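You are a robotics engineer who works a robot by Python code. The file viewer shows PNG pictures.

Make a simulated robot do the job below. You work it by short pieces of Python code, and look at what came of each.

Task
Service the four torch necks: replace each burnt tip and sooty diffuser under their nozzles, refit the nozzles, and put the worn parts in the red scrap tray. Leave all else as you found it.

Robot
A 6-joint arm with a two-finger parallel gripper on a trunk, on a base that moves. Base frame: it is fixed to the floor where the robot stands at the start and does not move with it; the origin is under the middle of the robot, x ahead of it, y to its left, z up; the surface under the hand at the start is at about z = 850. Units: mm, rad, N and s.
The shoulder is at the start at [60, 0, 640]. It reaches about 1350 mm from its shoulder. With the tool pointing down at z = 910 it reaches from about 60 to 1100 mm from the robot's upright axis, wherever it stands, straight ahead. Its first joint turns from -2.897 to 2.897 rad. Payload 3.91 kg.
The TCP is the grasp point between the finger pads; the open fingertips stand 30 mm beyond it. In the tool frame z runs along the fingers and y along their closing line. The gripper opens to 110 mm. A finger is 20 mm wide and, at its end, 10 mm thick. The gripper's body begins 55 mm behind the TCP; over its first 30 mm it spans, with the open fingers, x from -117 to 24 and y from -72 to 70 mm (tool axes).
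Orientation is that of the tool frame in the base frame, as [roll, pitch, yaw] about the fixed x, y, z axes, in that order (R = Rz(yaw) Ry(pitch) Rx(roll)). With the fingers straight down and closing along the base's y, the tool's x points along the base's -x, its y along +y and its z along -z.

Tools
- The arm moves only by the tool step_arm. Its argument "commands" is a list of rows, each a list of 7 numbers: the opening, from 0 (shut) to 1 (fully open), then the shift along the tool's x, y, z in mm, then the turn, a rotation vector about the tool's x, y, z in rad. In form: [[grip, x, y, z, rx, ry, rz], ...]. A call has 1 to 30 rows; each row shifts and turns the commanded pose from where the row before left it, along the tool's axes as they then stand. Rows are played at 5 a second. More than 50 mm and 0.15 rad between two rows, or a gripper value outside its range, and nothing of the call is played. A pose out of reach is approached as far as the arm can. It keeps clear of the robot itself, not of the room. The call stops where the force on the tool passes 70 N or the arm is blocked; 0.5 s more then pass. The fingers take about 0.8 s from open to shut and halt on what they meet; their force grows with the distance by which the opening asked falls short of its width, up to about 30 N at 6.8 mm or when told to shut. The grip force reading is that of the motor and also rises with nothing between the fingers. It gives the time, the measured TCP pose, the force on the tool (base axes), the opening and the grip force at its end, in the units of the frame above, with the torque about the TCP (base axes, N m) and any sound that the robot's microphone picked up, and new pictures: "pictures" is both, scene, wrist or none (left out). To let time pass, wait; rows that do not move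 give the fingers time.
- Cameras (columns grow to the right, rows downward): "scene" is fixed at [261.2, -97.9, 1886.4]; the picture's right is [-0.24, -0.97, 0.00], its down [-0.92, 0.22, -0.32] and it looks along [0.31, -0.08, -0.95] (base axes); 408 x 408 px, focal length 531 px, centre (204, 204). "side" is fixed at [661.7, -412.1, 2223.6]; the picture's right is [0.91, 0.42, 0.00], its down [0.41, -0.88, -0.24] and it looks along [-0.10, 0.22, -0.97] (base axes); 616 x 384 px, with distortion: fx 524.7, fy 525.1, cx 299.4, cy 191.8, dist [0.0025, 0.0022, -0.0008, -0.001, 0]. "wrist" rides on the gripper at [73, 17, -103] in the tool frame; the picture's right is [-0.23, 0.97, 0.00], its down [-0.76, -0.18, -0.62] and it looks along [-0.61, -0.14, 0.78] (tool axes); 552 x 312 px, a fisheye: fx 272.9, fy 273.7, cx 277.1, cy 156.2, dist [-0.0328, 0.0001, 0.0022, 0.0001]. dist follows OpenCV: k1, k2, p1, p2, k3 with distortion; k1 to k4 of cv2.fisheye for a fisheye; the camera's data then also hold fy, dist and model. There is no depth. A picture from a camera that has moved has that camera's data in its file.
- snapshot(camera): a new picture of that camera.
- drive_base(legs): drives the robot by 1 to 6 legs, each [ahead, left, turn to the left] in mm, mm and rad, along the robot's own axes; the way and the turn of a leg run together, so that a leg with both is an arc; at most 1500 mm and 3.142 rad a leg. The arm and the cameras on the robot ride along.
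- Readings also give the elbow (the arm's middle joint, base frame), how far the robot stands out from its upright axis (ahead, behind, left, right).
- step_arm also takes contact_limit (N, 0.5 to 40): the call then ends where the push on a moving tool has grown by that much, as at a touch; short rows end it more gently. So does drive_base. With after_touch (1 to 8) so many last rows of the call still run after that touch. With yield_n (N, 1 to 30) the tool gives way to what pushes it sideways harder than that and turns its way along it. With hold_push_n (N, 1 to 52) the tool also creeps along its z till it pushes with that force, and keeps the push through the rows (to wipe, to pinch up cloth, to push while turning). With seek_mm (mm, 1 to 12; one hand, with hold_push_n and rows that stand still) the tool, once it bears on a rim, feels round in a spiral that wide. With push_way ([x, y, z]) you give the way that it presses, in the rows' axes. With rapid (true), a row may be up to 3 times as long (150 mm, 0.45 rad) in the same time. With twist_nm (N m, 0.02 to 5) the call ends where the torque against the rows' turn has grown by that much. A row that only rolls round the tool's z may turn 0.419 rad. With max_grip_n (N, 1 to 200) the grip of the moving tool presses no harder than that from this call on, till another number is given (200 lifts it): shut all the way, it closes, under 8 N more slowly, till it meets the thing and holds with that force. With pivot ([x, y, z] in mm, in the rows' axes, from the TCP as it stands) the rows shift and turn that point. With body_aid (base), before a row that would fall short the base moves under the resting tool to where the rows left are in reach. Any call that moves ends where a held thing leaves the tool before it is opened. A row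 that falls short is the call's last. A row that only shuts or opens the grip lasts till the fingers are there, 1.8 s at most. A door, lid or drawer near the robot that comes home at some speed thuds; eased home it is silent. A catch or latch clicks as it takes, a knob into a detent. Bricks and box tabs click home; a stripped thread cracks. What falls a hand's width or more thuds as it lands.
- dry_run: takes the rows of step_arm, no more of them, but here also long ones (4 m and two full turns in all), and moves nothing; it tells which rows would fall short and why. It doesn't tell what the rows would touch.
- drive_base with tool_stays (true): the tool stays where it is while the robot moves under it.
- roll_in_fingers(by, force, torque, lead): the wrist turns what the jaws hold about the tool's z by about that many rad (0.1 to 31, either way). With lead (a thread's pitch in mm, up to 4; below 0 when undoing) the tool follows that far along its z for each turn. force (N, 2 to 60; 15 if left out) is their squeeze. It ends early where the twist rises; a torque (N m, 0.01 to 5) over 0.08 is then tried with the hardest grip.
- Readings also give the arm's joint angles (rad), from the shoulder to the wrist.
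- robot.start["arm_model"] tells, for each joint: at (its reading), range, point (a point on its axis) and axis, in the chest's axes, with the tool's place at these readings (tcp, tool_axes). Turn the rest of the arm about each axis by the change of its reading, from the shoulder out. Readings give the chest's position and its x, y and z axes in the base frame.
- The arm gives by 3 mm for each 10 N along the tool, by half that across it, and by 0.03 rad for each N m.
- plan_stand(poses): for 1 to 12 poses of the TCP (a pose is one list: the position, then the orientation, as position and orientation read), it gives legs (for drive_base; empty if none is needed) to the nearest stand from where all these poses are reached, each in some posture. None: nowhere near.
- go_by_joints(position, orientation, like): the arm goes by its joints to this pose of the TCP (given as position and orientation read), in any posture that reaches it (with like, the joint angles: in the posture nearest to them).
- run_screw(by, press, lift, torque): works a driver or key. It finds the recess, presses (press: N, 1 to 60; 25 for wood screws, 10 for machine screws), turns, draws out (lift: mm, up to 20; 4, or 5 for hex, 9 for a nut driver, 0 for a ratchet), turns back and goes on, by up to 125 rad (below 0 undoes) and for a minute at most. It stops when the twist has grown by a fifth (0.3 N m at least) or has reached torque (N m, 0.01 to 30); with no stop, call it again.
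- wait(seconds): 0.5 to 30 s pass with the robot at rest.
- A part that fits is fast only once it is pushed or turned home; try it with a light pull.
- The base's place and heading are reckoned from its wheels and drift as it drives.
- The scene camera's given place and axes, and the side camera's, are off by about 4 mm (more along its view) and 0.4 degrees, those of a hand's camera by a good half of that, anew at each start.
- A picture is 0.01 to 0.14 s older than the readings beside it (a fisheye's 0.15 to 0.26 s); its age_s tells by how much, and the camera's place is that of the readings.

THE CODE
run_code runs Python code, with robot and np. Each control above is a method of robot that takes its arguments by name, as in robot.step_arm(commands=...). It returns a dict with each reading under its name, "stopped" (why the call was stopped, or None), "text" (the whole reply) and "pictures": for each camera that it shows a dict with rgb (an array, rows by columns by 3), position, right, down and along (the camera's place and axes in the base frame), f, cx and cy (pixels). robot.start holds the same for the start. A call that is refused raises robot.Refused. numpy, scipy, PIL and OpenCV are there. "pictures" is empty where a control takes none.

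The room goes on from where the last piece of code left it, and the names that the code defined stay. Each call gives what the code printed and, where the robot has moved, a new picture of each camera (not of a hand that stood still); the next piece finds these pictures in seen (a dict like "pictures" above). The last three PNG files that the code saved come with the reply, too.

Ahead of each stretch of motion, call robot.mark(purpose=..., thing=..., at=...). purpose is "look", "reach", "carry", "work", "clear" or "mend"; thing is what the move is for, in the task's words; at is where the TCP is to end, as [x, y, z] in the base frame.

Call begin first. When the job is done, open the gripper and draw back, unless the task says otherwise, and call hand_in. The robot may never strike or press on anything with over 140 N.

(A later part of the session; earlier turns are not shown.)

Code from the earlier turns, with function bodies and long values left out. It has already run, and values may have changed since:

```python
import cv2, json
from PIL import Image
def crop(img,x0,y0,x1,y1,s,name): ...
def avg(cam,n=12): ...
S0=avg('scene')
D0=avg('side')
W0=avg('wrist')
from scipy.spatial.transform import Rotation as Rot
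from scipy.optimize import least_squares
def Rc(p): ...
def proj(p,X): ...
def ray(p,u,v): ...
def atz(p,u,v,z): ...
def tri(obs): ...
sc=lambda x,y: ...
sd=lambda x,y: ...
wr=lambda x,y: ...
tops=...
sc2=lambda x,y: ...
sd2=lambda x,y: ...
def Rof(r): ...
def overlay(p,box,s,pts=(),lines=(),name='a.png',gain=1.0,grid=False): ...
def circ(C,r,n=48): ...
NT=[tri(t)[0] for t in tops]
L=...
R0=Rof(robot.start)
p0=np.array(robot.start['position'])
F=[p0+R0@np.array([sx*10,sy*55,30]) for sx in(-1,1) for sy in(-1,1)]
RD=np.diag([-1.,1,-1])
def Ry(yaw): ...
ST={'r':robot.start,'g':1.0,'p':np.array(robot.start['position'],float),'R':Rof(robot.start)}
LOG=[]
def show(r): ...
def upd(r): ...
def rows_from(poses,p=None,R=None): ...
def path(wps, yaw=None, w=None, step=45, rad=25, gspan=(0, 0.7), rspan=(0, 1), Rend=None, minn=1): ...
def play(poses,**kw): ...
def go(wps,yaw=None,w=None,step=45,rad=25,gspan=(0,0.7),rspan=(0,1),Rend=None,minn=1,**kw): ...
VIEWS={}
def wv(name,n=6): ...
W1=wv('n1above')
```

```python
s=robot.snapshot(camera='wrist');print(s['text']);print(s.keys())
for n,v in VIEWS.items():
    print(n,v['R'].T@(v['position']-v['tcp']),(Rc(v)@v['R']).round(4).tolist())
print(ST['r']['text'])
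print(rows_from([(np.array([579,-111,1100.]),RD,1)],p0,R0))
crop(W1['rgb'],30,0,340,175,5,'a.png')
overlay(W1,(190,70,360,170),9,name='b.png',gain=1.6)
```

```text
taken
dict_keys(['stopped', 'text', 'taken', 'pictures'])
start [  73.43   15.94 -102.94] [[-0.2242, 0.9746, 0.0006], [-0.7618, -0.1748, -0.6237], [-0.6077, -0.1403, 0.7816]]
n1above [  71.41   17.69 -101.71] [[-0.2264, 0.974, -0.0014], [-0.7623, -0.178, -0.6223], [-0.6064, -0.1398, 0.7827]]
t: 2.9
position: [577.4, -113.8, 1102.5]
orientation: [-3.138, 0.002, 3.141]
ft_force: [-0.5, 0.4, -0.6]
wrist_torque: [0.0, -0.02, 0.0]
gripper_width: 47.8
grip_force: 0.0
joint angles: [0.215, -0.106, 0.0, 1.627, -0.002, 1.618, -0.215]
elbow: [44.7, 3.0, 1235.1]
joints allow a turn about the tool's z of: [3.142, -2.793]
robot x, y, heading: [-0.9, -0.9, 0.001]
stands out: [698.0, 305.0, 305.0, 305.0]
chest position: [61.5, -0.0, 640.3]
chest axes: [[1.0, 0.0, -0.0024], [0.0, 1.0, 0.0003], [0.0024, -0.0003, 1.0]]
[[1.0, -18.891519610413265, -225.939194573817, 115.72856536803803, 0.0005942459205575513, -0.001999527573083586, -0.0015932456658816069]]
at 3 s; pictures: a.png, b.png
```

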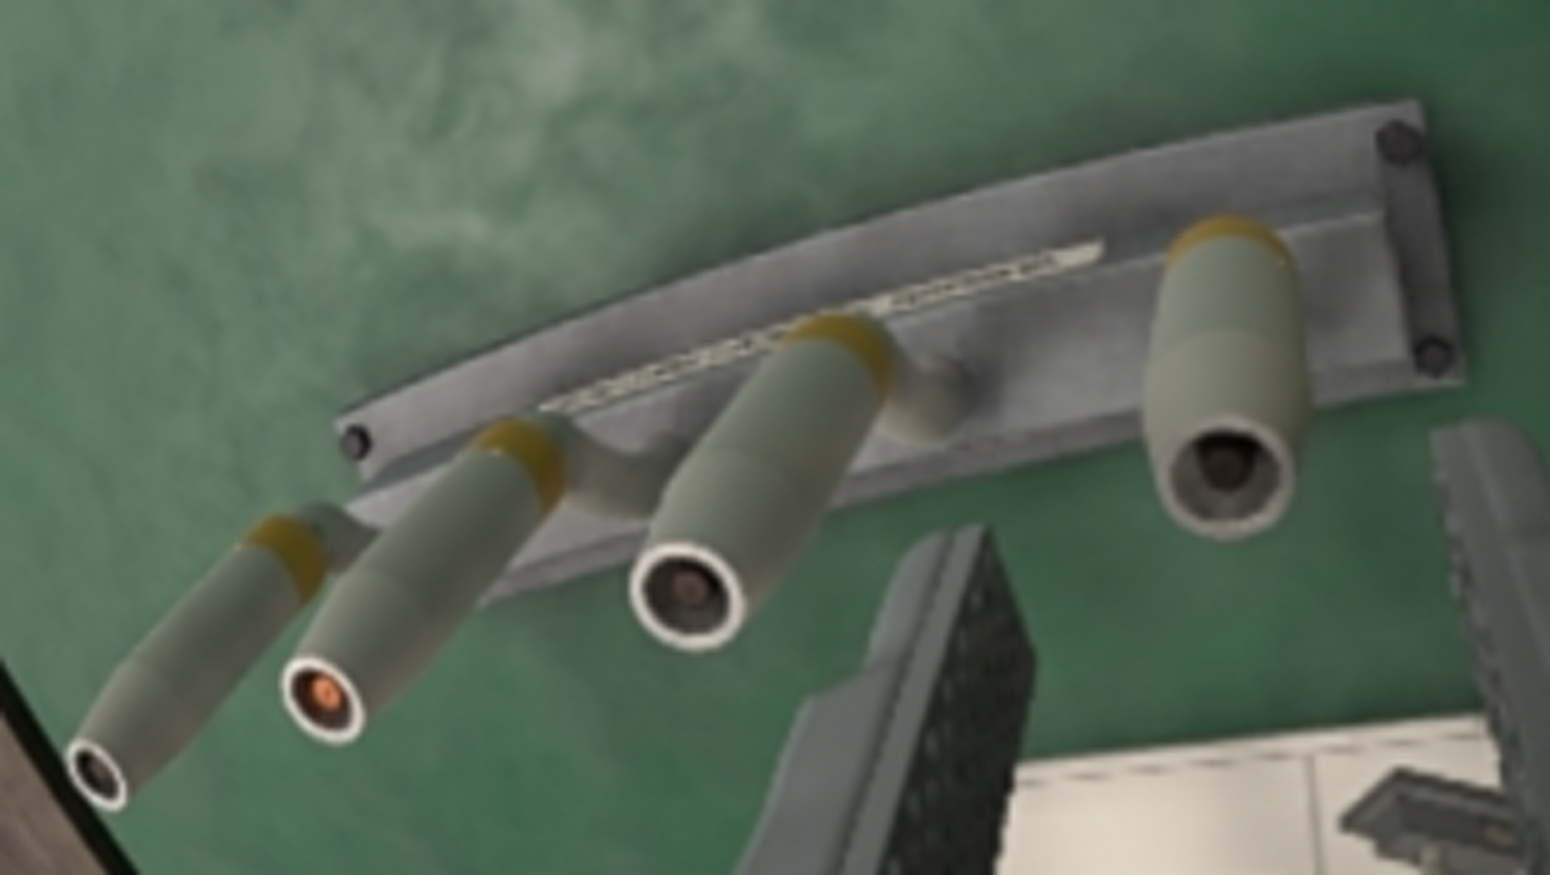

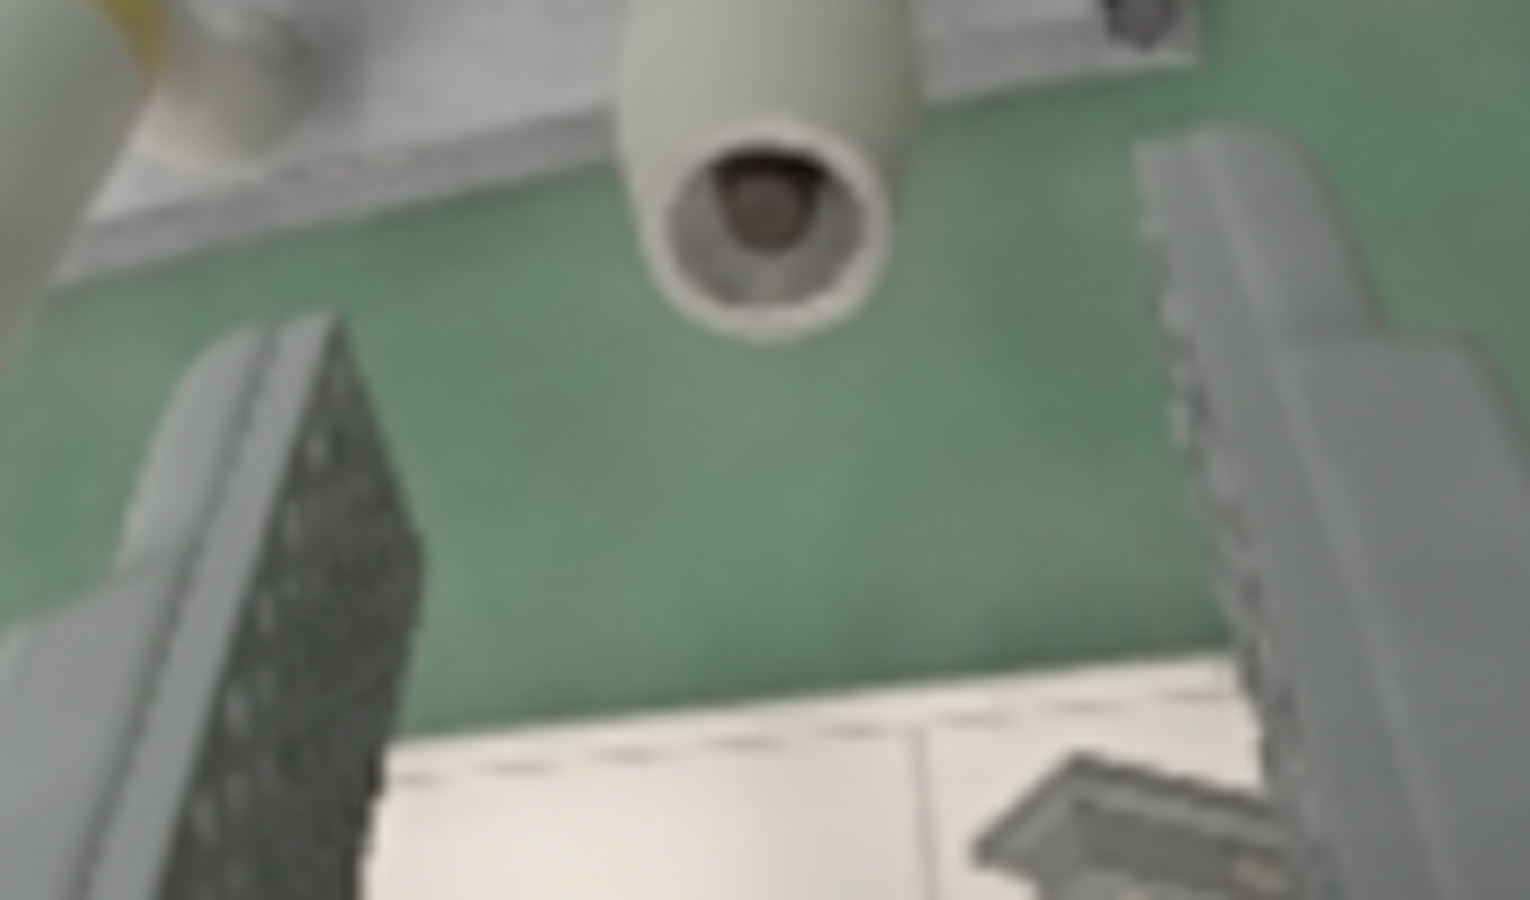

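```python
w1=lambda x,y:('n1above',30+x/5,y/5)
w0=lambda x,y:('start',10+x/5,y/5)
sc=lambda x,y:('scene',135+x/7,145+y/7)
sd=lambda x,y:('side',255+x/7,170+y/7)
sc2=lambda x,y:('scene',50+x/9,245+y/9)
sd2=lambda x,y:('side',265+x/10,90+y/10)
OBS={'N0':[sc(227,316),sd(468,118),w0(515,564),('n1above',190+766/9,70+231/9)],
'N1':[sc(548,247),sd(364,331),w0(338,630),w1(689,596)],
'N2':[sc(868,180),sd(256,549),w0(206,685),w1(324,700)],
'N3':[sc(1183,111),sd(146,773),w0(106,729),w1(98,773)],
'b0':[sc(88,375),sd(637,207),w0(897,434),w1(1433,355)],
'b1':[sc(125,567),w0(844,293),w1(1400,143)],
'b2':[sc(1214,331),sd(116,915),w0(288,517),w1(355,442)],
'c0':[sc2(65,240),sd2(757,290),w0(1357,17)],
'c1':[sc2(800,76),sd2(503,795),w0(893,137)],
'c2':[sc2(908,625),sd2(103,603)],'c3':[sc2(143,798),sd2(364,108)],
'D0':[sc2(287,315),sd2(577,360)],'D1':[sc2(483,265),sd2(515,494),w0(1049,2)],
'T0':[sc2(240,607),sd2(414,217)],'T1':[sc2(482,553),sd2(335,372)],'T2':[sc2(720,499),sd2(254,530)]}
# finger corners: (sx,sy,width,u,v)
FING=[(1,-1,109.9,178.7,117.3),(-1,-1,109.9,190.7,141.7),(1,1,109.9,372.7,76.7),(-1,1,109.9,373.3,107.3),
      (1,-1,47.8,227.4,104.9),(-1,-1,47.8,237.2,131.3),(1,1,47.8,316.3,86.1)]
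CP=np.array([72.7,16.8,-102.7]);CR=np.array([[-0.2253,0.9743,0],[-0.762,-0.1762,-0.6231],[-0.607,-0.1404,0.7822]])
CR=Rot.from_matrix(CR).as_matrix()
def mk(base,pos,Rm):
    q=dict(base);q['position']=pos;q['right'],q['down'],q['along']=Rm;return q
def wcam(base,tcp,R,m):
    return mk(base,tcp+R@(CP+m[:3]),(CR@Rot.from_rotvec(m[3:6]).as_matrix())@R.T)
def campose(v):
    Rm=Rot.from_matrix(Rc(v)).as_matrix();R=Rm.T@CR;return v['position']-R@CP,R
def bundle(verbose=True):
    vn=sorted({o[0] for L in OBS.values() for o in L}-{'scene','side'});pn=list(OBS)
    base={'scene':S0,'side':D0}
    X0=[tri([((base.get(o[0]) or VIEWS[o[0]]),o[1],o[2]) for o in OBS[k]])[0] for k in pn]
    x0=np.r_[np.zeros(6+12+3+6*len(vn)),np.ravel(X0)]
    def unpack(x):
        m=x[:6];cams={}
        for i,k in enumerate(['scene','side']):
            d=x[6+6*i:12+6*i];cams[k]=mk(base[k],base[k]['position']+d[:3],Rc(base[k])@Rot.from_rotvec(d[3:]).as_matrix())
        poses={}
        for i,k in enumerate(vn):
            d=x[21+6*i:27+6*i];v=VIEWS[k];t,R=campose(v)
            t=(t+v['tcp'])/2+d[:3];R=Rot.from_rotvec(d[3:]).as_matrix()@Rot.from_matrix([R,v['R']]).mean().as_matrix();poses[k]=(t,R)
            cams[k]=wcam(v,t,R,m)
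        return m,cams,poses,dict(zip(pn,x[21+6*len(vn):].reshape(-1,3)))
    def res(x):
        m,cams,poses,X=unpack(x);r=[m[:3]/2.5,m[3:]/0.005]
        for i in range(2): r+=[x[6+6*i:9+6*i]/5,x[9+6*i:12+6*i]/0.007]
        r.append(x[18:21]/[0.4,0.7,0.4])
        for i in range(len(vn)): r+=[x[21+6*i:24+6*i]/0.7,x[24+6*i:27+6*i]/0.002]
        for k in pn:
            for o in OBS[k]: r.append((proj(cams[o[0]],X[k])[0]-o[1:3])/0.3)
        c=wcam(W0,np.zeros(3),np.eye(3),m)
        for sx,sy,w,u,v in FING: r.append((proj(c,[sx*(10+x[18]),sy*(w/2+x[20]),30+x[19]])[0]-[u,v])/0.5)
        N=np.array([X['N%d'%i] for i in range(4)])
        r+=[(N[:,2]-N[:,2].mean())/0.1,np.diff(N,2,axis=0).ravel()/0.1]
        for grp in(['b0','b1','b2'],['c0','c1','c2','c3'],['T0','T1','T2'],['D0','D1']):
            z=np.array([X[k][2] for k in grp]);r.append((z-z.mean())/0.3)
        return np.concatenate(r)
    s=least_squares(res,x0,loss='soft_l1',x_scale='jac');m,cams,poses,X=unpack(s.x)
    if verbose:
        print('cost',s.cost,len(s.fun)-len(x0),'mount',m[:3],m[3:]*1000,'fing',s.x[18:21])
        for k in vn: print(k,poses[k][0],VIEWS[k]['tcp'],campose(VIEWS[k])[0])
        for k in pn: print(k,X[k])
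    return m,cams,poses,X
M,CAMS,POSES,PTS=bundle()
c=wcam(W0,np.zeros(3),np.eye(3),M)
for sx,sy,w,u,v in FING: print(proj(c,[sx*10,sy*w/2,30])[0]-[u,v])
```

```text
cost 14.417953552640025 84 mount [-2.12  1.09  0.52] [-2.49  0.49  0.62] fing [-0.72 -0.07  0.74]
n1above [ 578.32 -113.07 1101.31] [ 577.4 -113.8 1102.5] [ 578.62 -112.83 1101.44]
start [ 560.01  114.24 1216.8 ] [ 560.7  114.9 1215.9] [ 560.06  114.05 1216.21]
N0 [ 583.66 -114.44 1042.48]
N1 [ 582.02 -194.36 1042.48]
N2 [ 580.37 -274.28 1042.49]
N3 [ 578.72 -354.2  1042.49]
b0 [643.8  -74.25 864.38]
b1 [584.61 -72.45 864.47]
b2 [ 577.64 -396.12  864.44]
c0 [538.48 126.49 867.81]
c1 [535.24 -34.03 867.75]
c2 [414.3  -31.68 867.81]
c3 [418.16 129.4  867.81]
D0 [505.01  78.91 890.8 ]
D1 [505.76  37.03 890.81]
T0 [447.89  98.85 888.71]
T1 [446.81  48.76 888.7 ]
T2 [445.84  -1.09 888.69]
[ 0.67 -1.68]
[1.42 0.9 ]
[-2.03 -0.71]
[-0.74  0.56]
[ 0.9  -1.72]
[1.79 1.27]
[-1.68 -0.99]
at 3 s; pictures: none, as the robot has not moved
```

```python
# dead-reckoned commanded pose from now on
CMD={'p':POSES['n1above'][0].copy(),'R':POSES['n1above'][1].copy()}
print(CMD['R'].round(4))
def upd(r):
    ST['r']=r;ST['mp']=np.array(r['position'],float);ST['mR']=Rof(r);LOG.append(r);show(r);return r
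ST['p']=CMD['p'];ST['R']=CMD['R']
def play(poses,**kw):
    rows=rows_from(poses)
    for i in range(0,len(rows),30):
        r=robot.step_arm(commands=rows[i:i+30],**kw)
        last=poses[i:i+30][-1]
        ST['g']=last[2];upd(r)
        if r['stopped']:
            ST['p']=ST['mp'].copy();ST['R']=ST['mR'].copy();break
        ST['p']=last[0].copy();ST['R']=last[1].copy()
    print('   cmd',ST['p'],'meas-cmd',ST['mp']-ST['p'],'rot',Rot.from_matrix(ST['mR']@ST['R'].T).as_rotvec()*1000)
    return r
def wv(name,n=6):
    p=avg('wrist',n);p['tcp']=ST['mp'].copy();p['R']=ST['mR'].copy();p['w']=ST['r']['gripper_width'];p['cp']=ST['p'].copy();p['cR']=ST['R'].copy();VIEWS[name]=p
    t,R=campose(p);print('   cam-cmd',t-ST['p'],'rot',Rot.from_matrix(R@ST['R'].T).as_rotvec()*1000)
    return p
def noz(T,prof=((0,9.3),(-25,13),(-73,13))):
    return [circ(np.array(T)+[0,0,dz],r) for dz,r in prof]
N=[PTS['N%d'%i].copy() for i in range(4)]
overlay(CAMS['n1above'],(130,20,330,140),7,lines=noz(N[0])+noz(N[1]),name='a.png')
robot.mark(purpose='reach',thing='nozzle of neck 1',at=[583.7,-114.4,1018])
r=go([[583.7,-114.4,1075],[583.7,-114.4,1018]],yaw=0,w=44)
V=wv('n1grasp')
c=wcam(V,ST['p'],ST['R'],M)
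overlay(c,(190,50,370,240),5,lines=noz(N[0]),name='b.png',gain=1.4)
```

```text
[[-1.  0.  0.]
 [ 0.  1. -0.]
 [-0. -0. -1.]]
t 4.4 pos [585.6, -115.6, 1016.8] yaw -0.001 zax [0.002, -0.0036] F [0.6, -0.7, 0.8] T [0.01, -0.03, 0.01] w 43.8 gf 0.2 j7 -0.216 stop None
   > joints allow a turn about the tool's z of: [3.142, -2.793]
   cmd [ 583.7 -114.4 1018. ] meas-cmd [ 1.9 -1.2 -1.2] rot [-3.59 -2.   -0.6 ]
   cam-cmd [ 1.36  0.1  -0.74] rot [ 0.12 -0.83 -1.5 ]
at 4 s; pictures: scene, wrist, side, a.png, b.png
```

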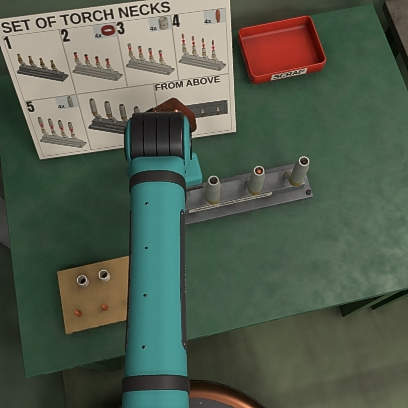

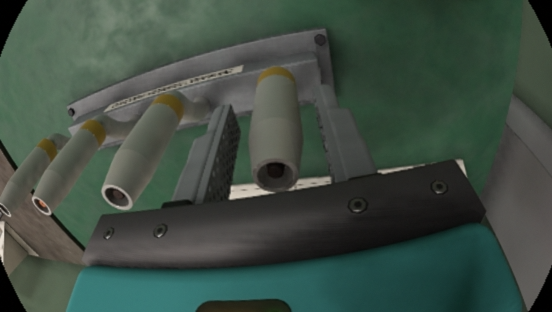

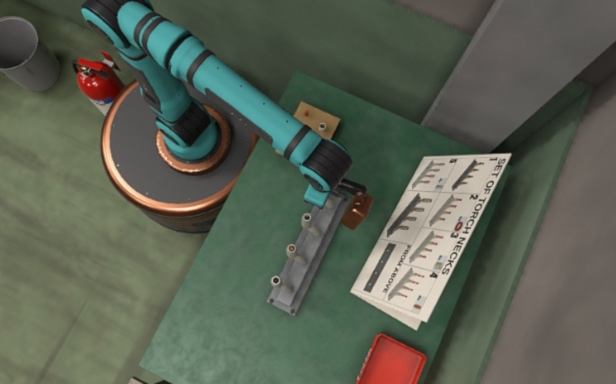

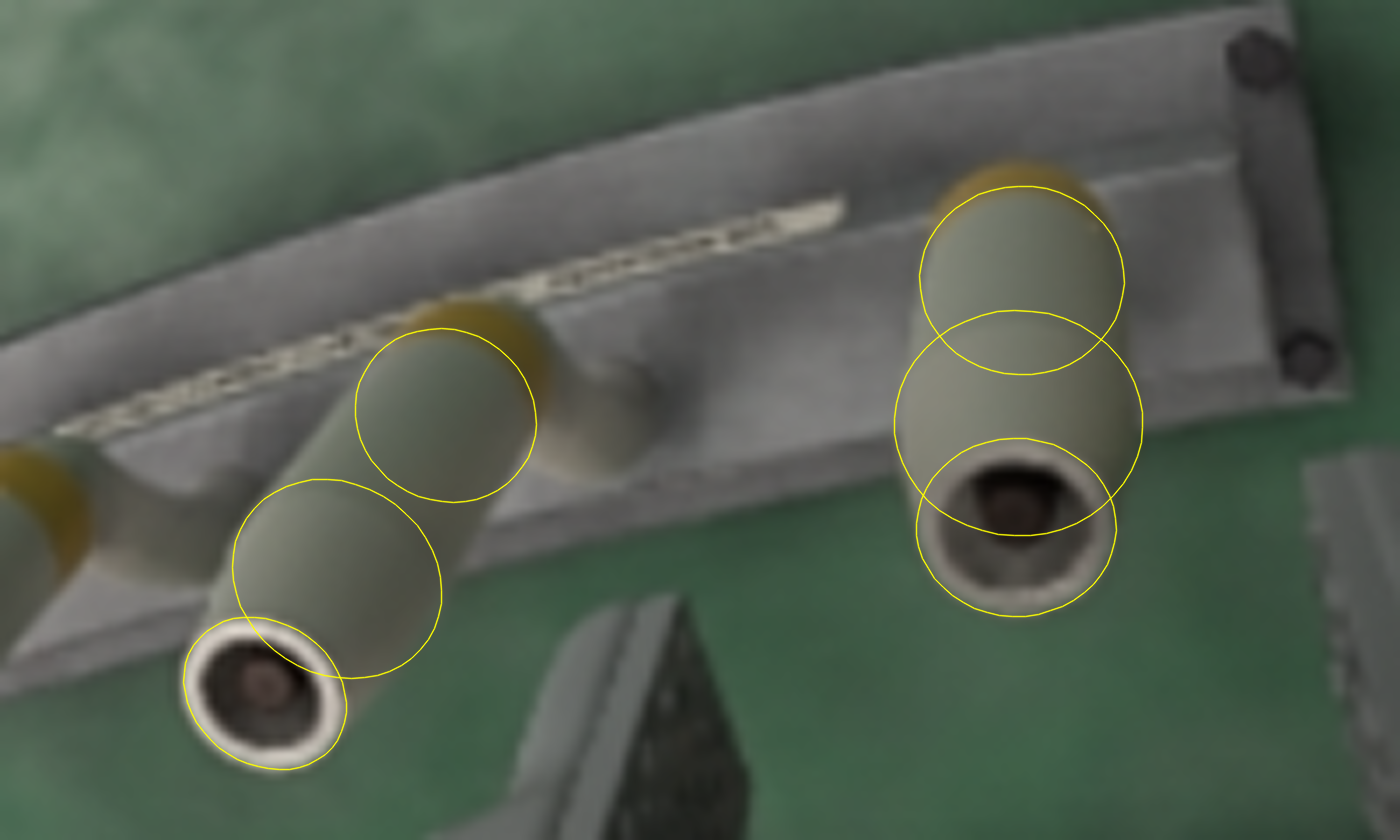

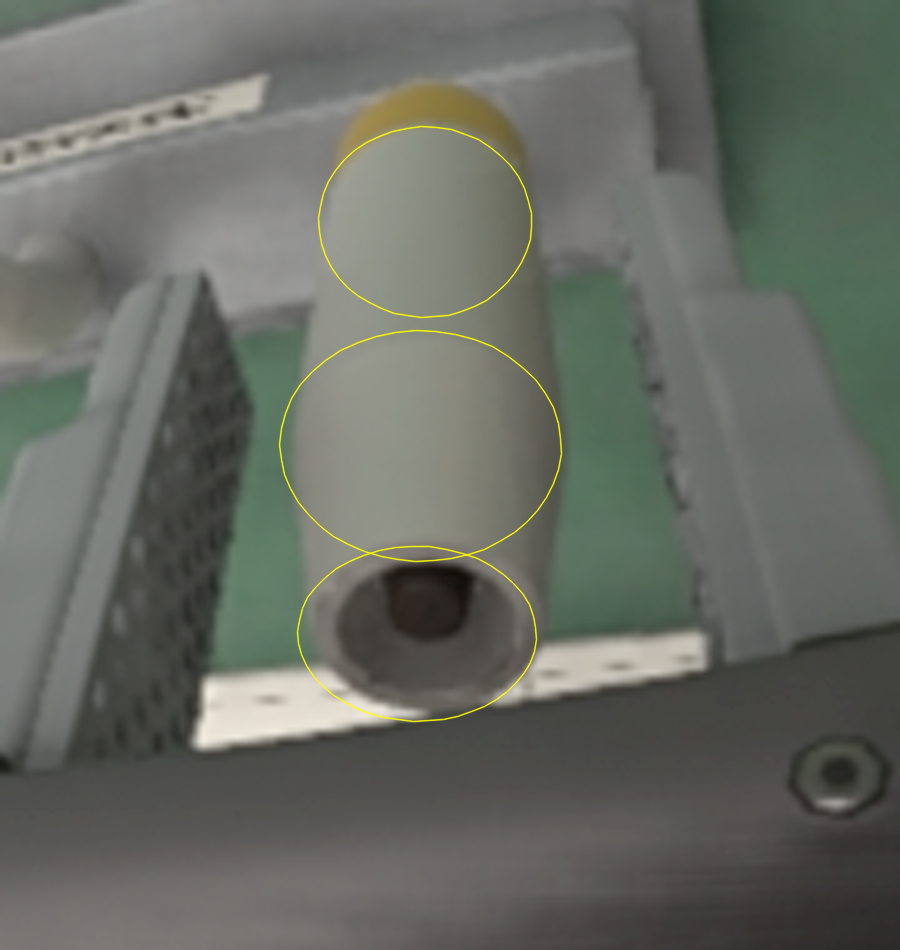

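```python
def rectify(p,O,ex,ey,W,H,s):
    xs,ys=np.meshgrid(np.arange(W*s)/s,np.arange(H*s)/s)
    X=np.array(O)+xs[...,None]*np.array(ex)+ys[...,None]*np.array(ey)
    u=proj(p,X.reshape(-1,3)).reshape(H*s,W*s,2).astype(np.float32)-0.5
    return cv2.remap(p['rgb'],u[...,0],u[...,1],cv2.INTER_LANCZOS4)
V=wv('n1grasp',24);c=wcam(V,ST['p'],ST['R'],M)
ex=(N[3]-N[0]);ex/=np.linalg.norm(ex)
a=rectify(c,[600,-120,900],ex,[0,0,-1],220,45,7)
b=rectify(CAMS['scene'],[600,-120,900],ex,[0,0,-1],220,45,7)
Image.fromarray(np.vstack([a,b])).save('a.png')
crop(V['rgb'],0,10,350,230,4,'b.png')
```

```text
cam-cmd [ 1.36  0.1  -0.74] rot [ 0.12 -0.83 -1.5 ]
at 4 s; pictures: a.png, b.png
```

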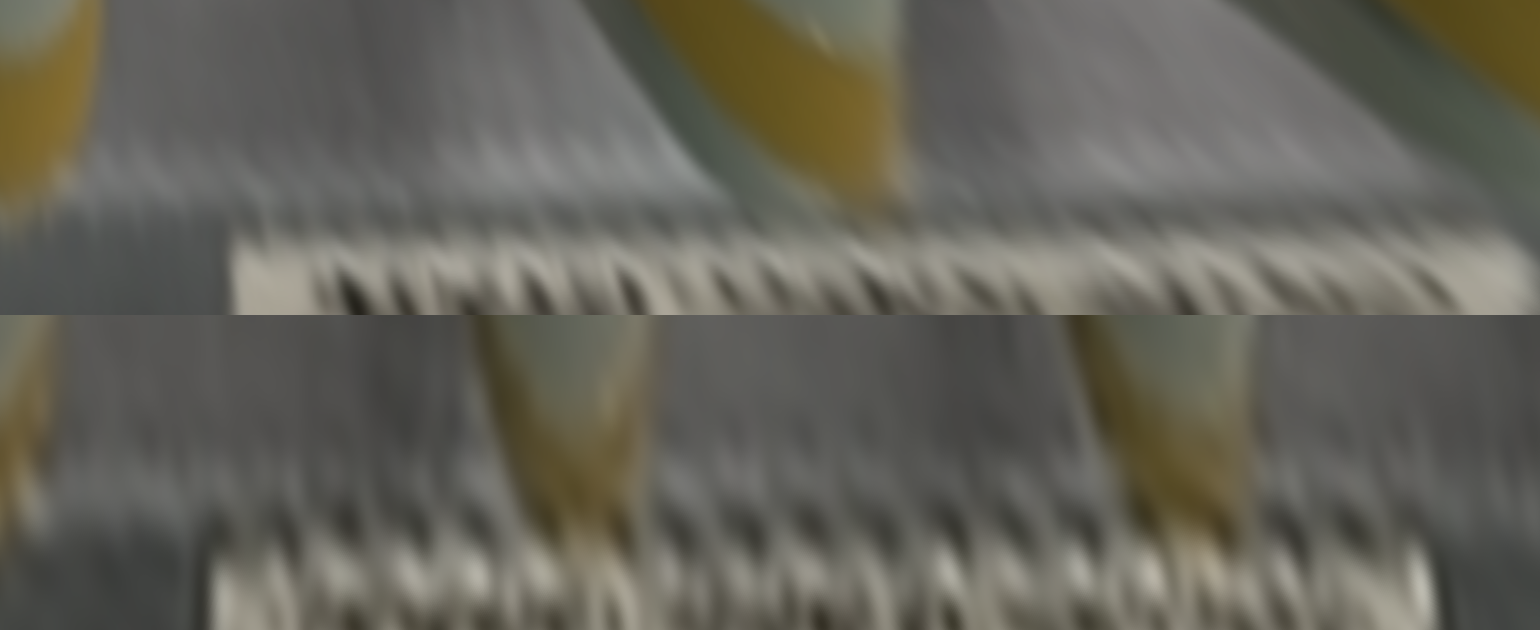

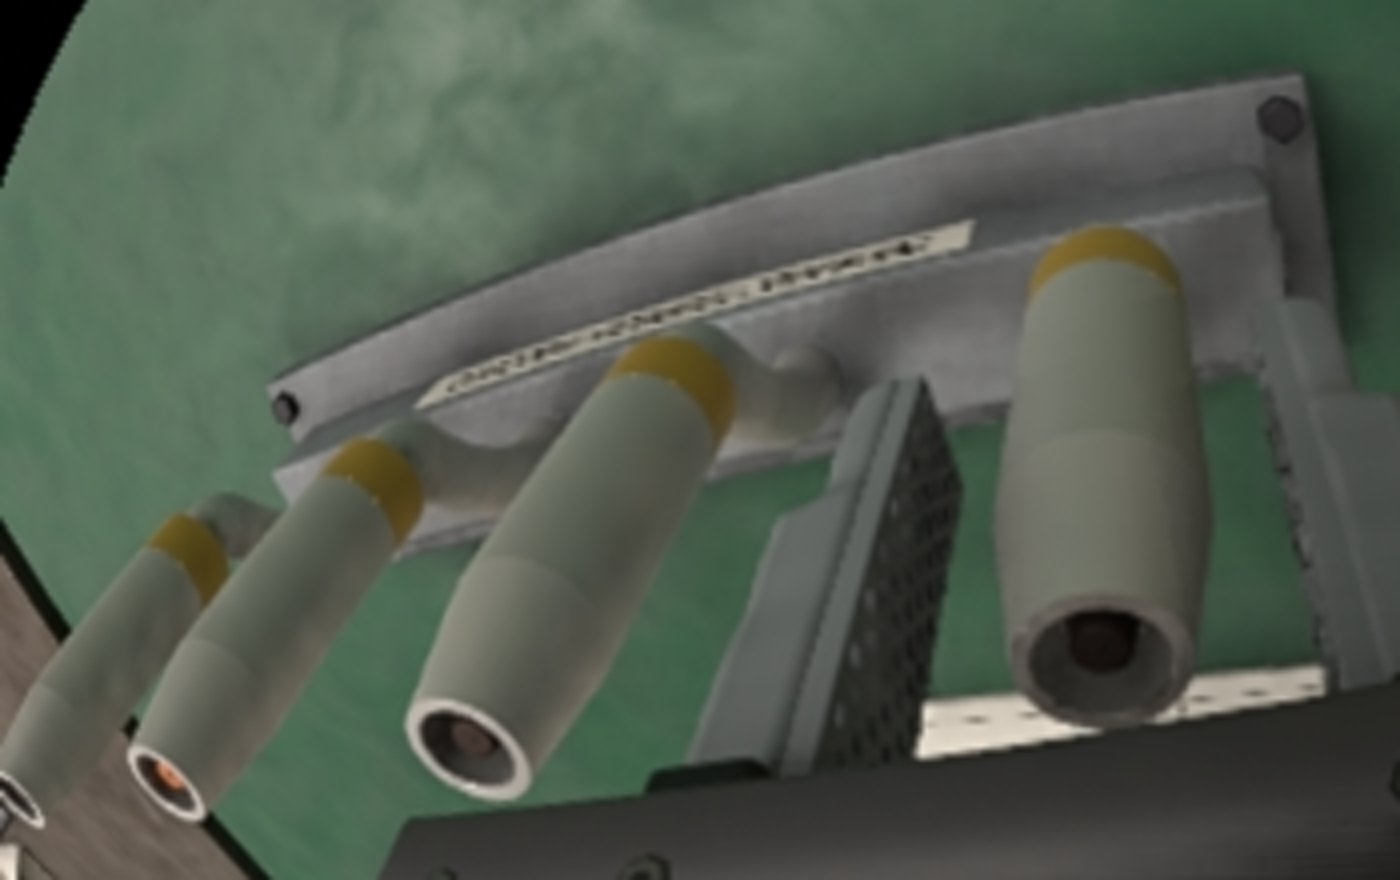

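```python
g=lambda x,y:('n1grasp',x/4,10+y/4)
OBS['N0'].append(g(1104,657));OBS['N1'].append(g(468,750));OBS['N2'].append(g(167,783))
OBS['b1'].append(g(1280,118));OBS['b2'].append(g(286,408))
FING+=[(1,-1,43.8,190+203/5,50+272/5),(-1,-1,43.8,190+252/5,50+405/5),(1,1,43.8,190+617/5,50+183/5)]
M,CAMS,POSES,PTS=bundle()
c=CAMS['n1grasp']
a=rectify(c,[596,-140,895],ex,[0,0,-1],200,30,7)
b=rectify(CAMS['scene'],[596,-140,895],ex,[0,0,-1],200,30,7)
Image.fromarray(np.vstack([a,b,cv2.resize(a,None,fx=1,fy=0.5),cv2.resize(b,None,fx=1,fy=0.5)])).save('a.png')
```

```text
cost 19.33089943437473 100 mount [-1.94  0.9   0.  ] [-0.95  0.07  0.56] fing [-0.75 -0.03  0.96]
n1above [ 578.47 -112.78 1100.59] [ 577.4 -113.8 1102.5] [ 578.62 -112.83 1101.44]
n1grasp [ 585.2  -115.33 1017.26] [ 585.6 -115.6 1016.8] [ 585.06 -114.3  1017.26]
start [ 560.05  114.38 1216.62] [ 560.7  114.9 1215.9] [ 560.06  114.05 1216.21]
N0 [ 583.52 -114.09 1042.19]
N1 [ 581.98 -194.02 1042.21]
N2 [ 580.41 -273.95 1042.21]
N3 [ 578.84 -353.87 1042.2 ]
b0 [643.96 -73.8  863.43]
b1 [584.79 -72.2  863.5 ]
b2 [ 577.87 -395.85  863.45]
c0 [538.37 127.04 867.04]
c1 [535.21 -33.65 866.99]
c2 [414.22 -31.37 867.04]
c3 [417.98 129.8  867.05]
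D0 [504.89  79.32 890.15]
D1 [505.65  37.43 890.16]
T0 [447.73  99.23 888.04]
T1 [446.69  49.12 888.04]
T2 [445.74  -0.76 888.02]
at 4 s; pictures: a.png
```

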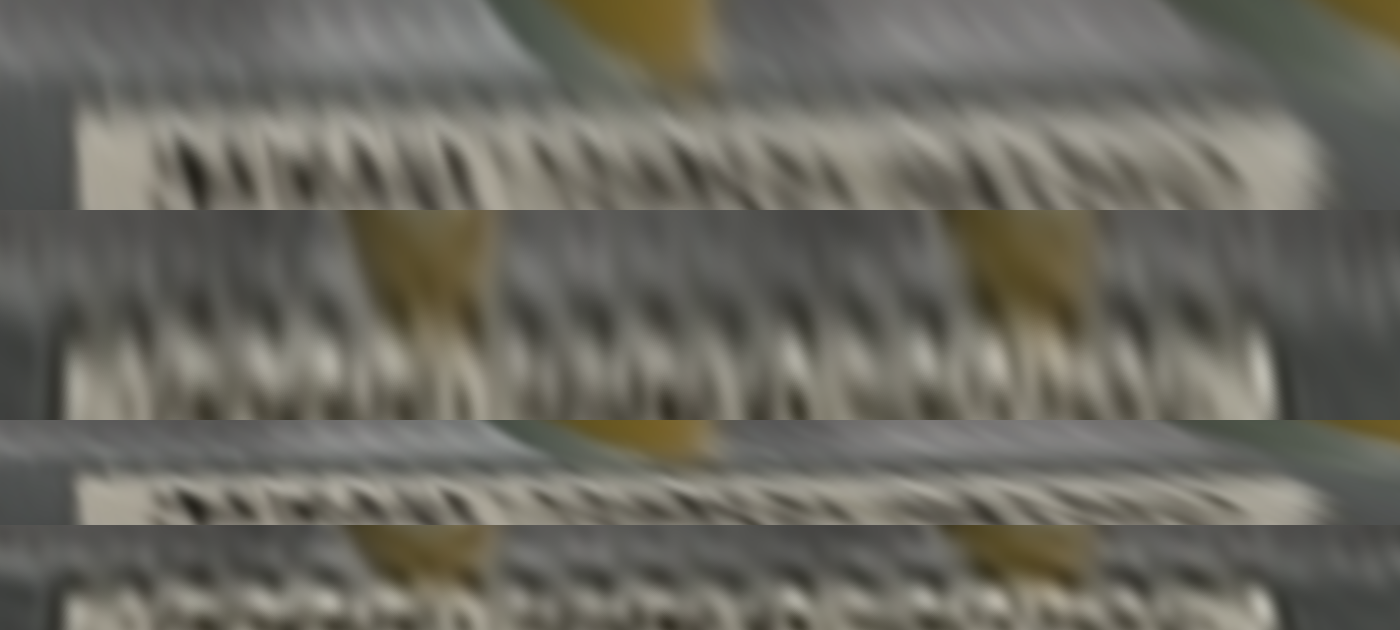

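```python
N=[PTS['N%d'%i].copy() for i in range(4)]
def setp(p,R=None):
    ST['p']=np.array(p,float)
    if R is not None: ST['R']=R
setp(POSES['n1grasp'][0])
q=np.array([N[0][0],N[0][1],1017.3])
r=play([(q,RD,34/110),(q,RD,0.0)])
V=wv('n1held')
robot.mark(purpose='work',thing='nozzle of neck 1',at=[583.5,-114.1,1027])
r=play([(q+[0,0,2*i],RD,0.0) for i in range(1,7)],contact_limit=20)
V=wv('n1pull')
crop(V['rgb'],190,50,370,240,5,'a.png')
```

```text
t 5.1 pos [585.0, -114.9, 1015.9] yaw -0.001 zax [0.004, -0.0036] F [5.4, -1.3, -0.5] T [-0.02, -0.13, 0.04] w 24.8 gf 30.3 j7 -0.216 stop None
   > joints allow a turn about the tool's z of: [3.142, -2.793]
   cmd [ 583.52 -114.09 1017.3 ] meas-cmd [ 1.48 -0.81 -1.4 ] rot [-3.59 -4.   -0.6 ]
   cam-cmd [ 1.93 -0.76 -0.59] rot [-0.82 -2.64 -0.91]
t 6.7 pos [585.2, -113.6, 1029.3] yaw -0.001 zax [0.002, -0.0056] F [2.9, -3.2, -3.4] T [-0.05, -0.07, 0.01] w 24.8 gf 30.2 j7 -0.213 stop None
   > joints allow a turn about the tool's z of: [3.142, -2.793]
   > heard: pop
   cmd [ 583.52 -114.09 1029.3 ] meas-cmd [1.68 0.49 0.  ] rot [-5.59 -2.   -0.6 ]
   cam-cmd [-0.67  0.4  -1.36] rot [-2.41 -2.8  -1.97]
at 7 s; pictures: scene, wrist, side, a.png
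```

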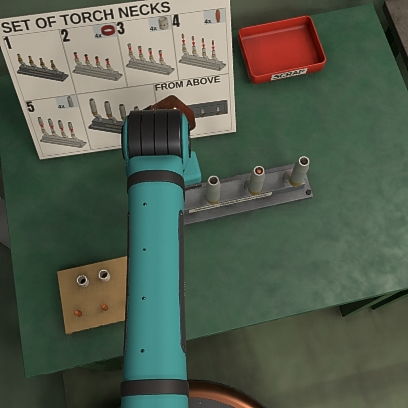

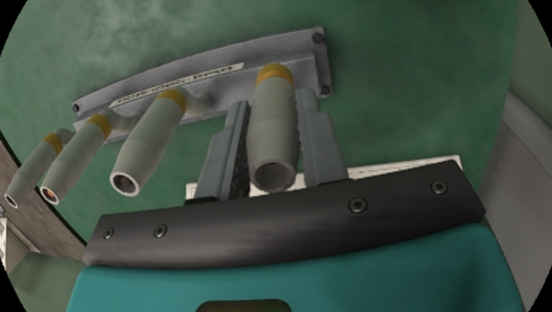

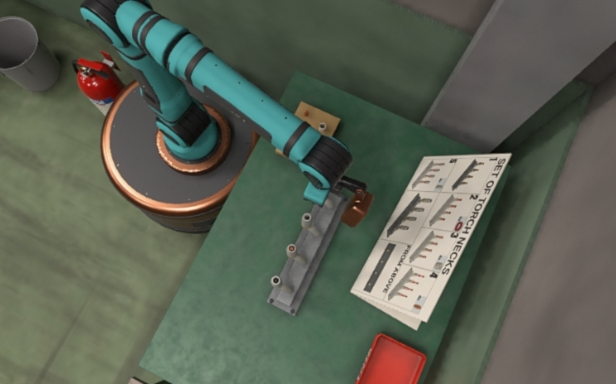

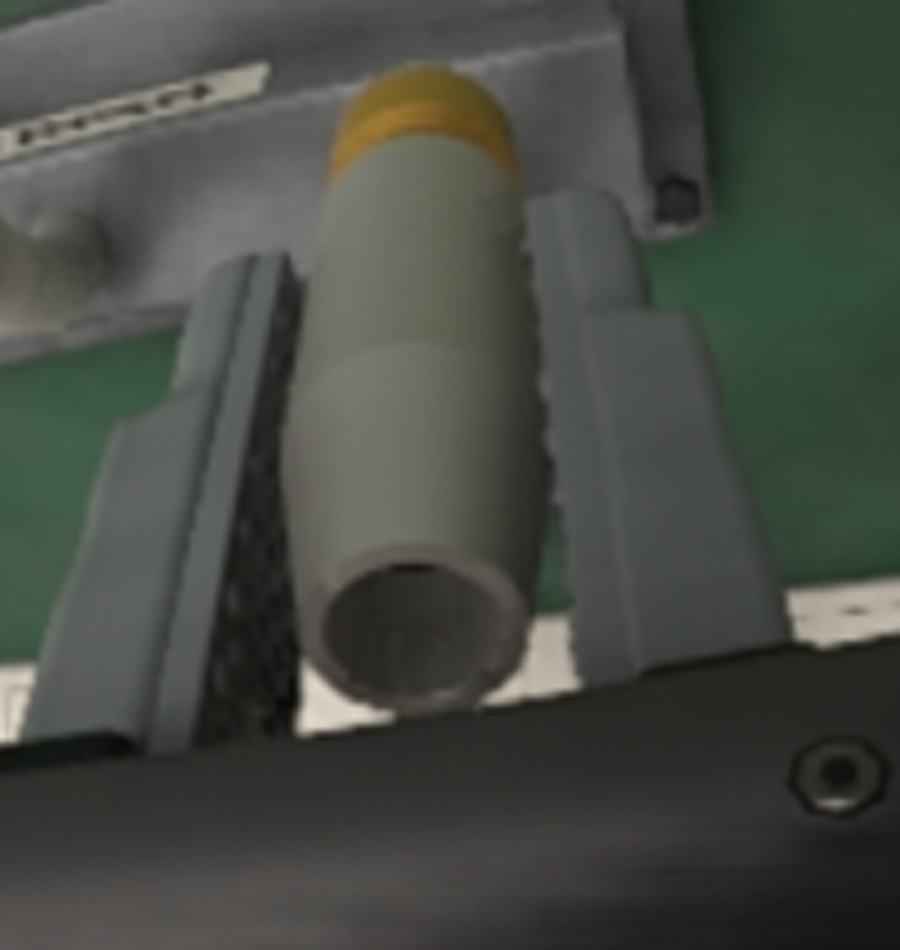

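```python
S1=avg('scene',6);D1=avg('side',6)
def ov2(p,box,s,lines,name):
    overlay(p,box,s,lines=lines,name=name)
def withimg(c,p):
    q=dict(c);q['rgb']=p['rgb'];return q
crop(D0['rgb'],320,0,440,120,8,'a.png')
crop(S0['rgb'],0,70,80,220,7,'b.png')
big=np.hstack([cv2.resize(D1['rgb'][120:250,270:400],None,fx=6,fy=6,interpolation=cv2.INTER_CUBIC),cv2.resize(S1['rgb'][80:210,100:230],None,fx=6,fy=6,interpolation=cv2.INTER_CUBIC)])
Image.fromarray(big).save('c.png')
print([atz(CAMS['scene'],u,v,853) for u,v in[(80,368),(408,292)]])
```

```text
[array([352.3 , 117.27, 853.  ]), array([ 337.29, -522.95,  853.  ])]
at 7 s; pictures: a.png, b.png, c.png
```

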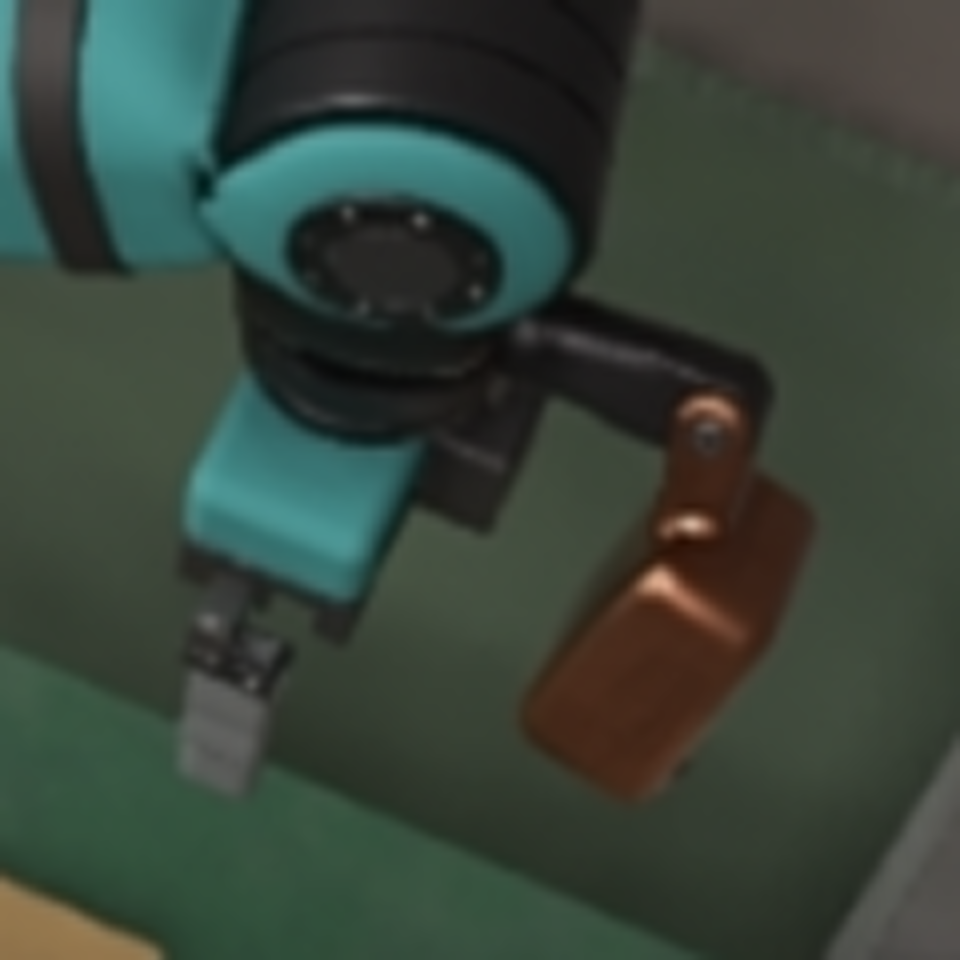

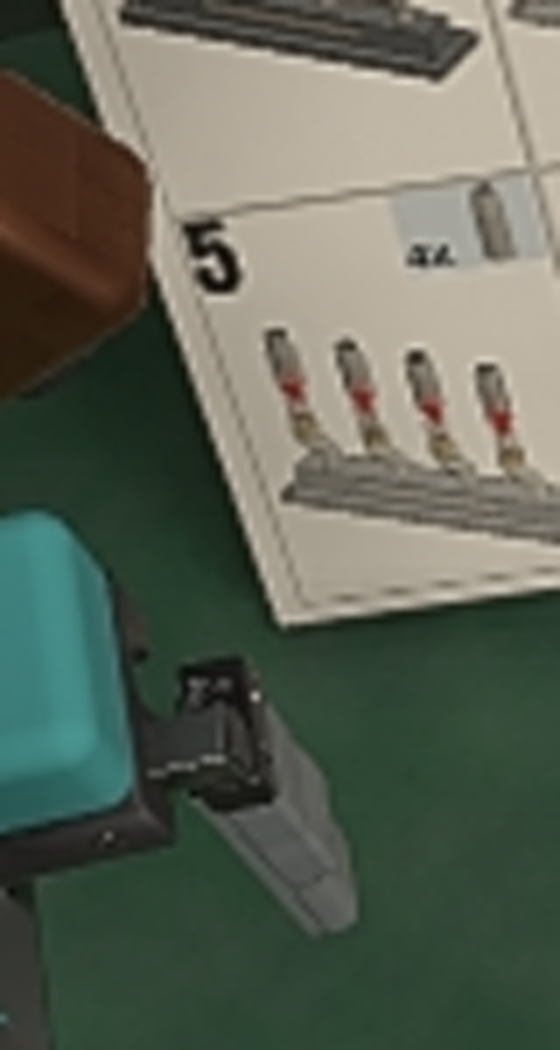

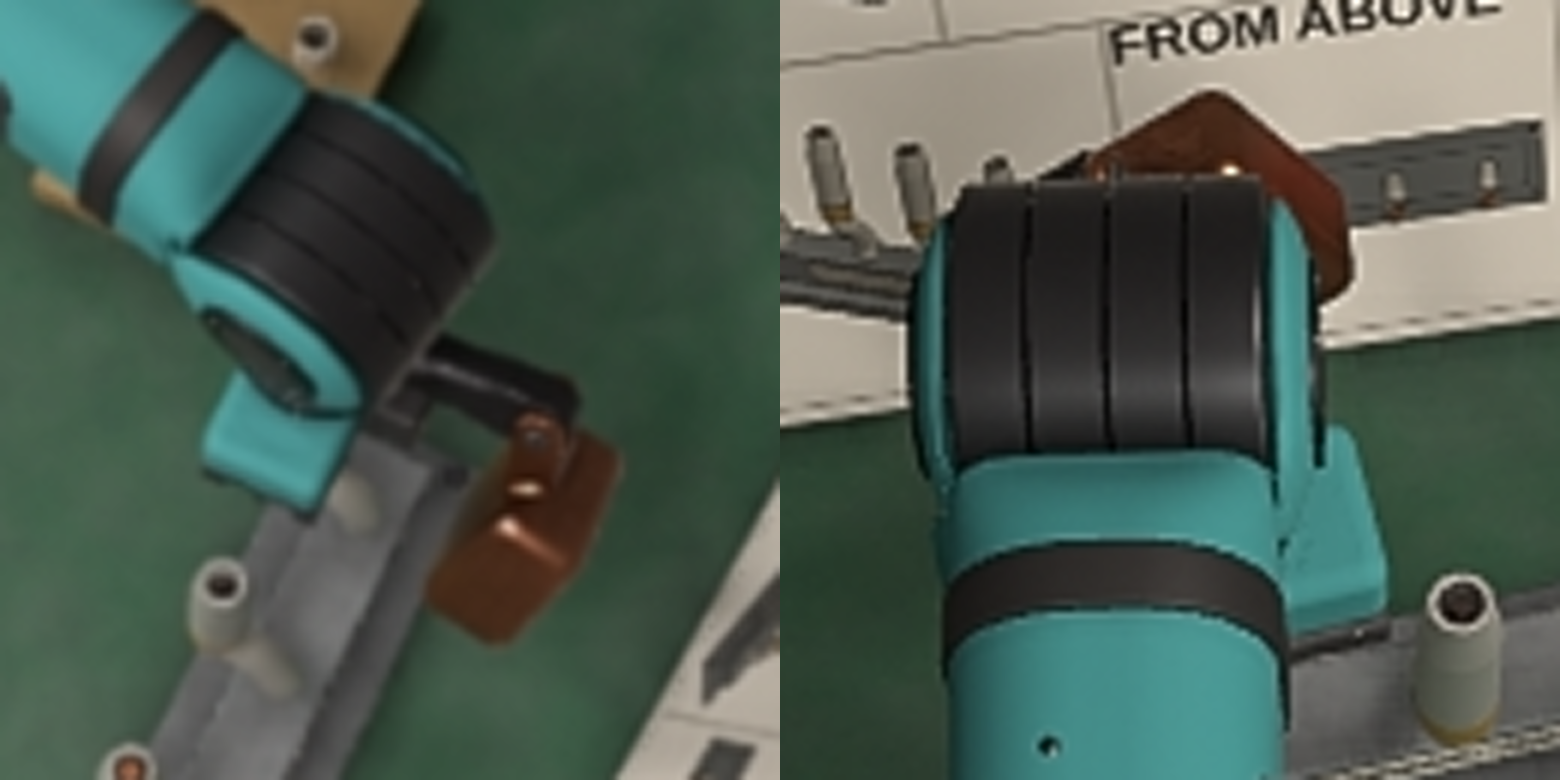

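```python
t0,R0_=POSES['start']
for a in [(21.4,95.7),(19.3,113.6)]:
    for b in [(398.75,100),(413.1,80.6),(402.5,71.9),(385.6,89.4),(421.5,65)]:
        X,e=tri([(CAMS['scene'],*a),(CAMS['side'],*b)]);print(a,b,R0_.T@(X-t0),e)
X,e=tri([(CAMS['scene'],100+(1212-780)/6,80+90/6),(CAMS['side'],270+625/6,120+465/6)]);print(RD.T@(X-ST['p']),e)
X,e=tri([(CAMS['scene'],100+(1345-780)/6,80+195/6),(CAMS['side'],270+582/6,120+572/6)]);print(RD.T@(X-ST['p']),e)
print('card top',tri([(CAMS['scene'],0,20),(CAMS['side'],511,153)]))
print('card low',tri([(CAMS['scene'],236,132),(CAMS['side'],351,291)]),tri([(CAMS['scene'],40,159.5),(CAMS['side'],424,156)]))
crop(D0['rgb'],330,140,530,384,4,'a.png');crop(S0['rgb'],220,0,350,100,8,'b.png')
```

```text
(21.4, 95.7) (398.75, 100) [-102.54  -70.52  -68.4 ] [array([-0.6, -0.2]), array([-0.3,  0.4])]
(21.4, 95.7) (413.1, 80.6) [-103.95  -54.96  -88.09] [array([-18.4,  -6.7]), array([-8.9,  8.9])]
(21.4, 95.7) (402.5, 71.9) [ -80.12  -64.27 -122.15] [array([-18.6,  -6.7]), array([-8.6,  8.8])]
(21.4, 95.7) (385.6, 89.4) [ -72.7   -81.76 -112.06] [array([-0.,  0.]), array([-0. ,  0.1])]
(21.4, 95.7) (421.5, 65) [ -99.05  -48.04 -112.82] [array([-31.2, -13. ]), array([-15.7,  14.6])]
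(19.3, 113.6) (398.75, 100) [-102.1   -53.68  -30.61] [array([-1.7, -0.5]), array([-0.8,  0.9])]
(19.3, 113.6) (413.1, 80.6) [-103.25  -38.21  -52.72] [array([-19.3,  -7. ]), array([-9.5,  9.3])]
(19.3, 113.6) (402.5, 71.9) [-78.62 -48.84 -90.1 ] [array([-19.4,  -6.9]), array([-9.2,  9.2])]
(19.3, 113.6) (385.6, 89.4) [-71.2  -66.61 -78.73] [array([-1.1, -0.3]), array([-0.5,  0.6])]
(19.3, 113.6) (421.5, 65) [-97.88 -31.93 -80.39] [array([-31.9, -13.3]), array([-16.5,  14.9])]
[-106.63  -24.71 -149.46] [array([-10.3,  -4.3]), array([-6.8,  4.7])]
[-106.9   -53.77  -86.61] [array([-12.1,  -5.3]), array([-8.5,  5.3])]
card top (array([ 932.25,  104.02, 1123.24]), [array([-4. , -1.4]), array([-2.2,  2.3])])
card low (array([ 751.58, -288.68,  853.16]), [array([-0.7, -0.2]), array([-0.5,  0.4])]) (array([787.51, 128.11, 857.09]), [array([-0.3, -0.1]), array([-0.2,  0.2])])
at 7 s; pictures: a.png, b.png
```

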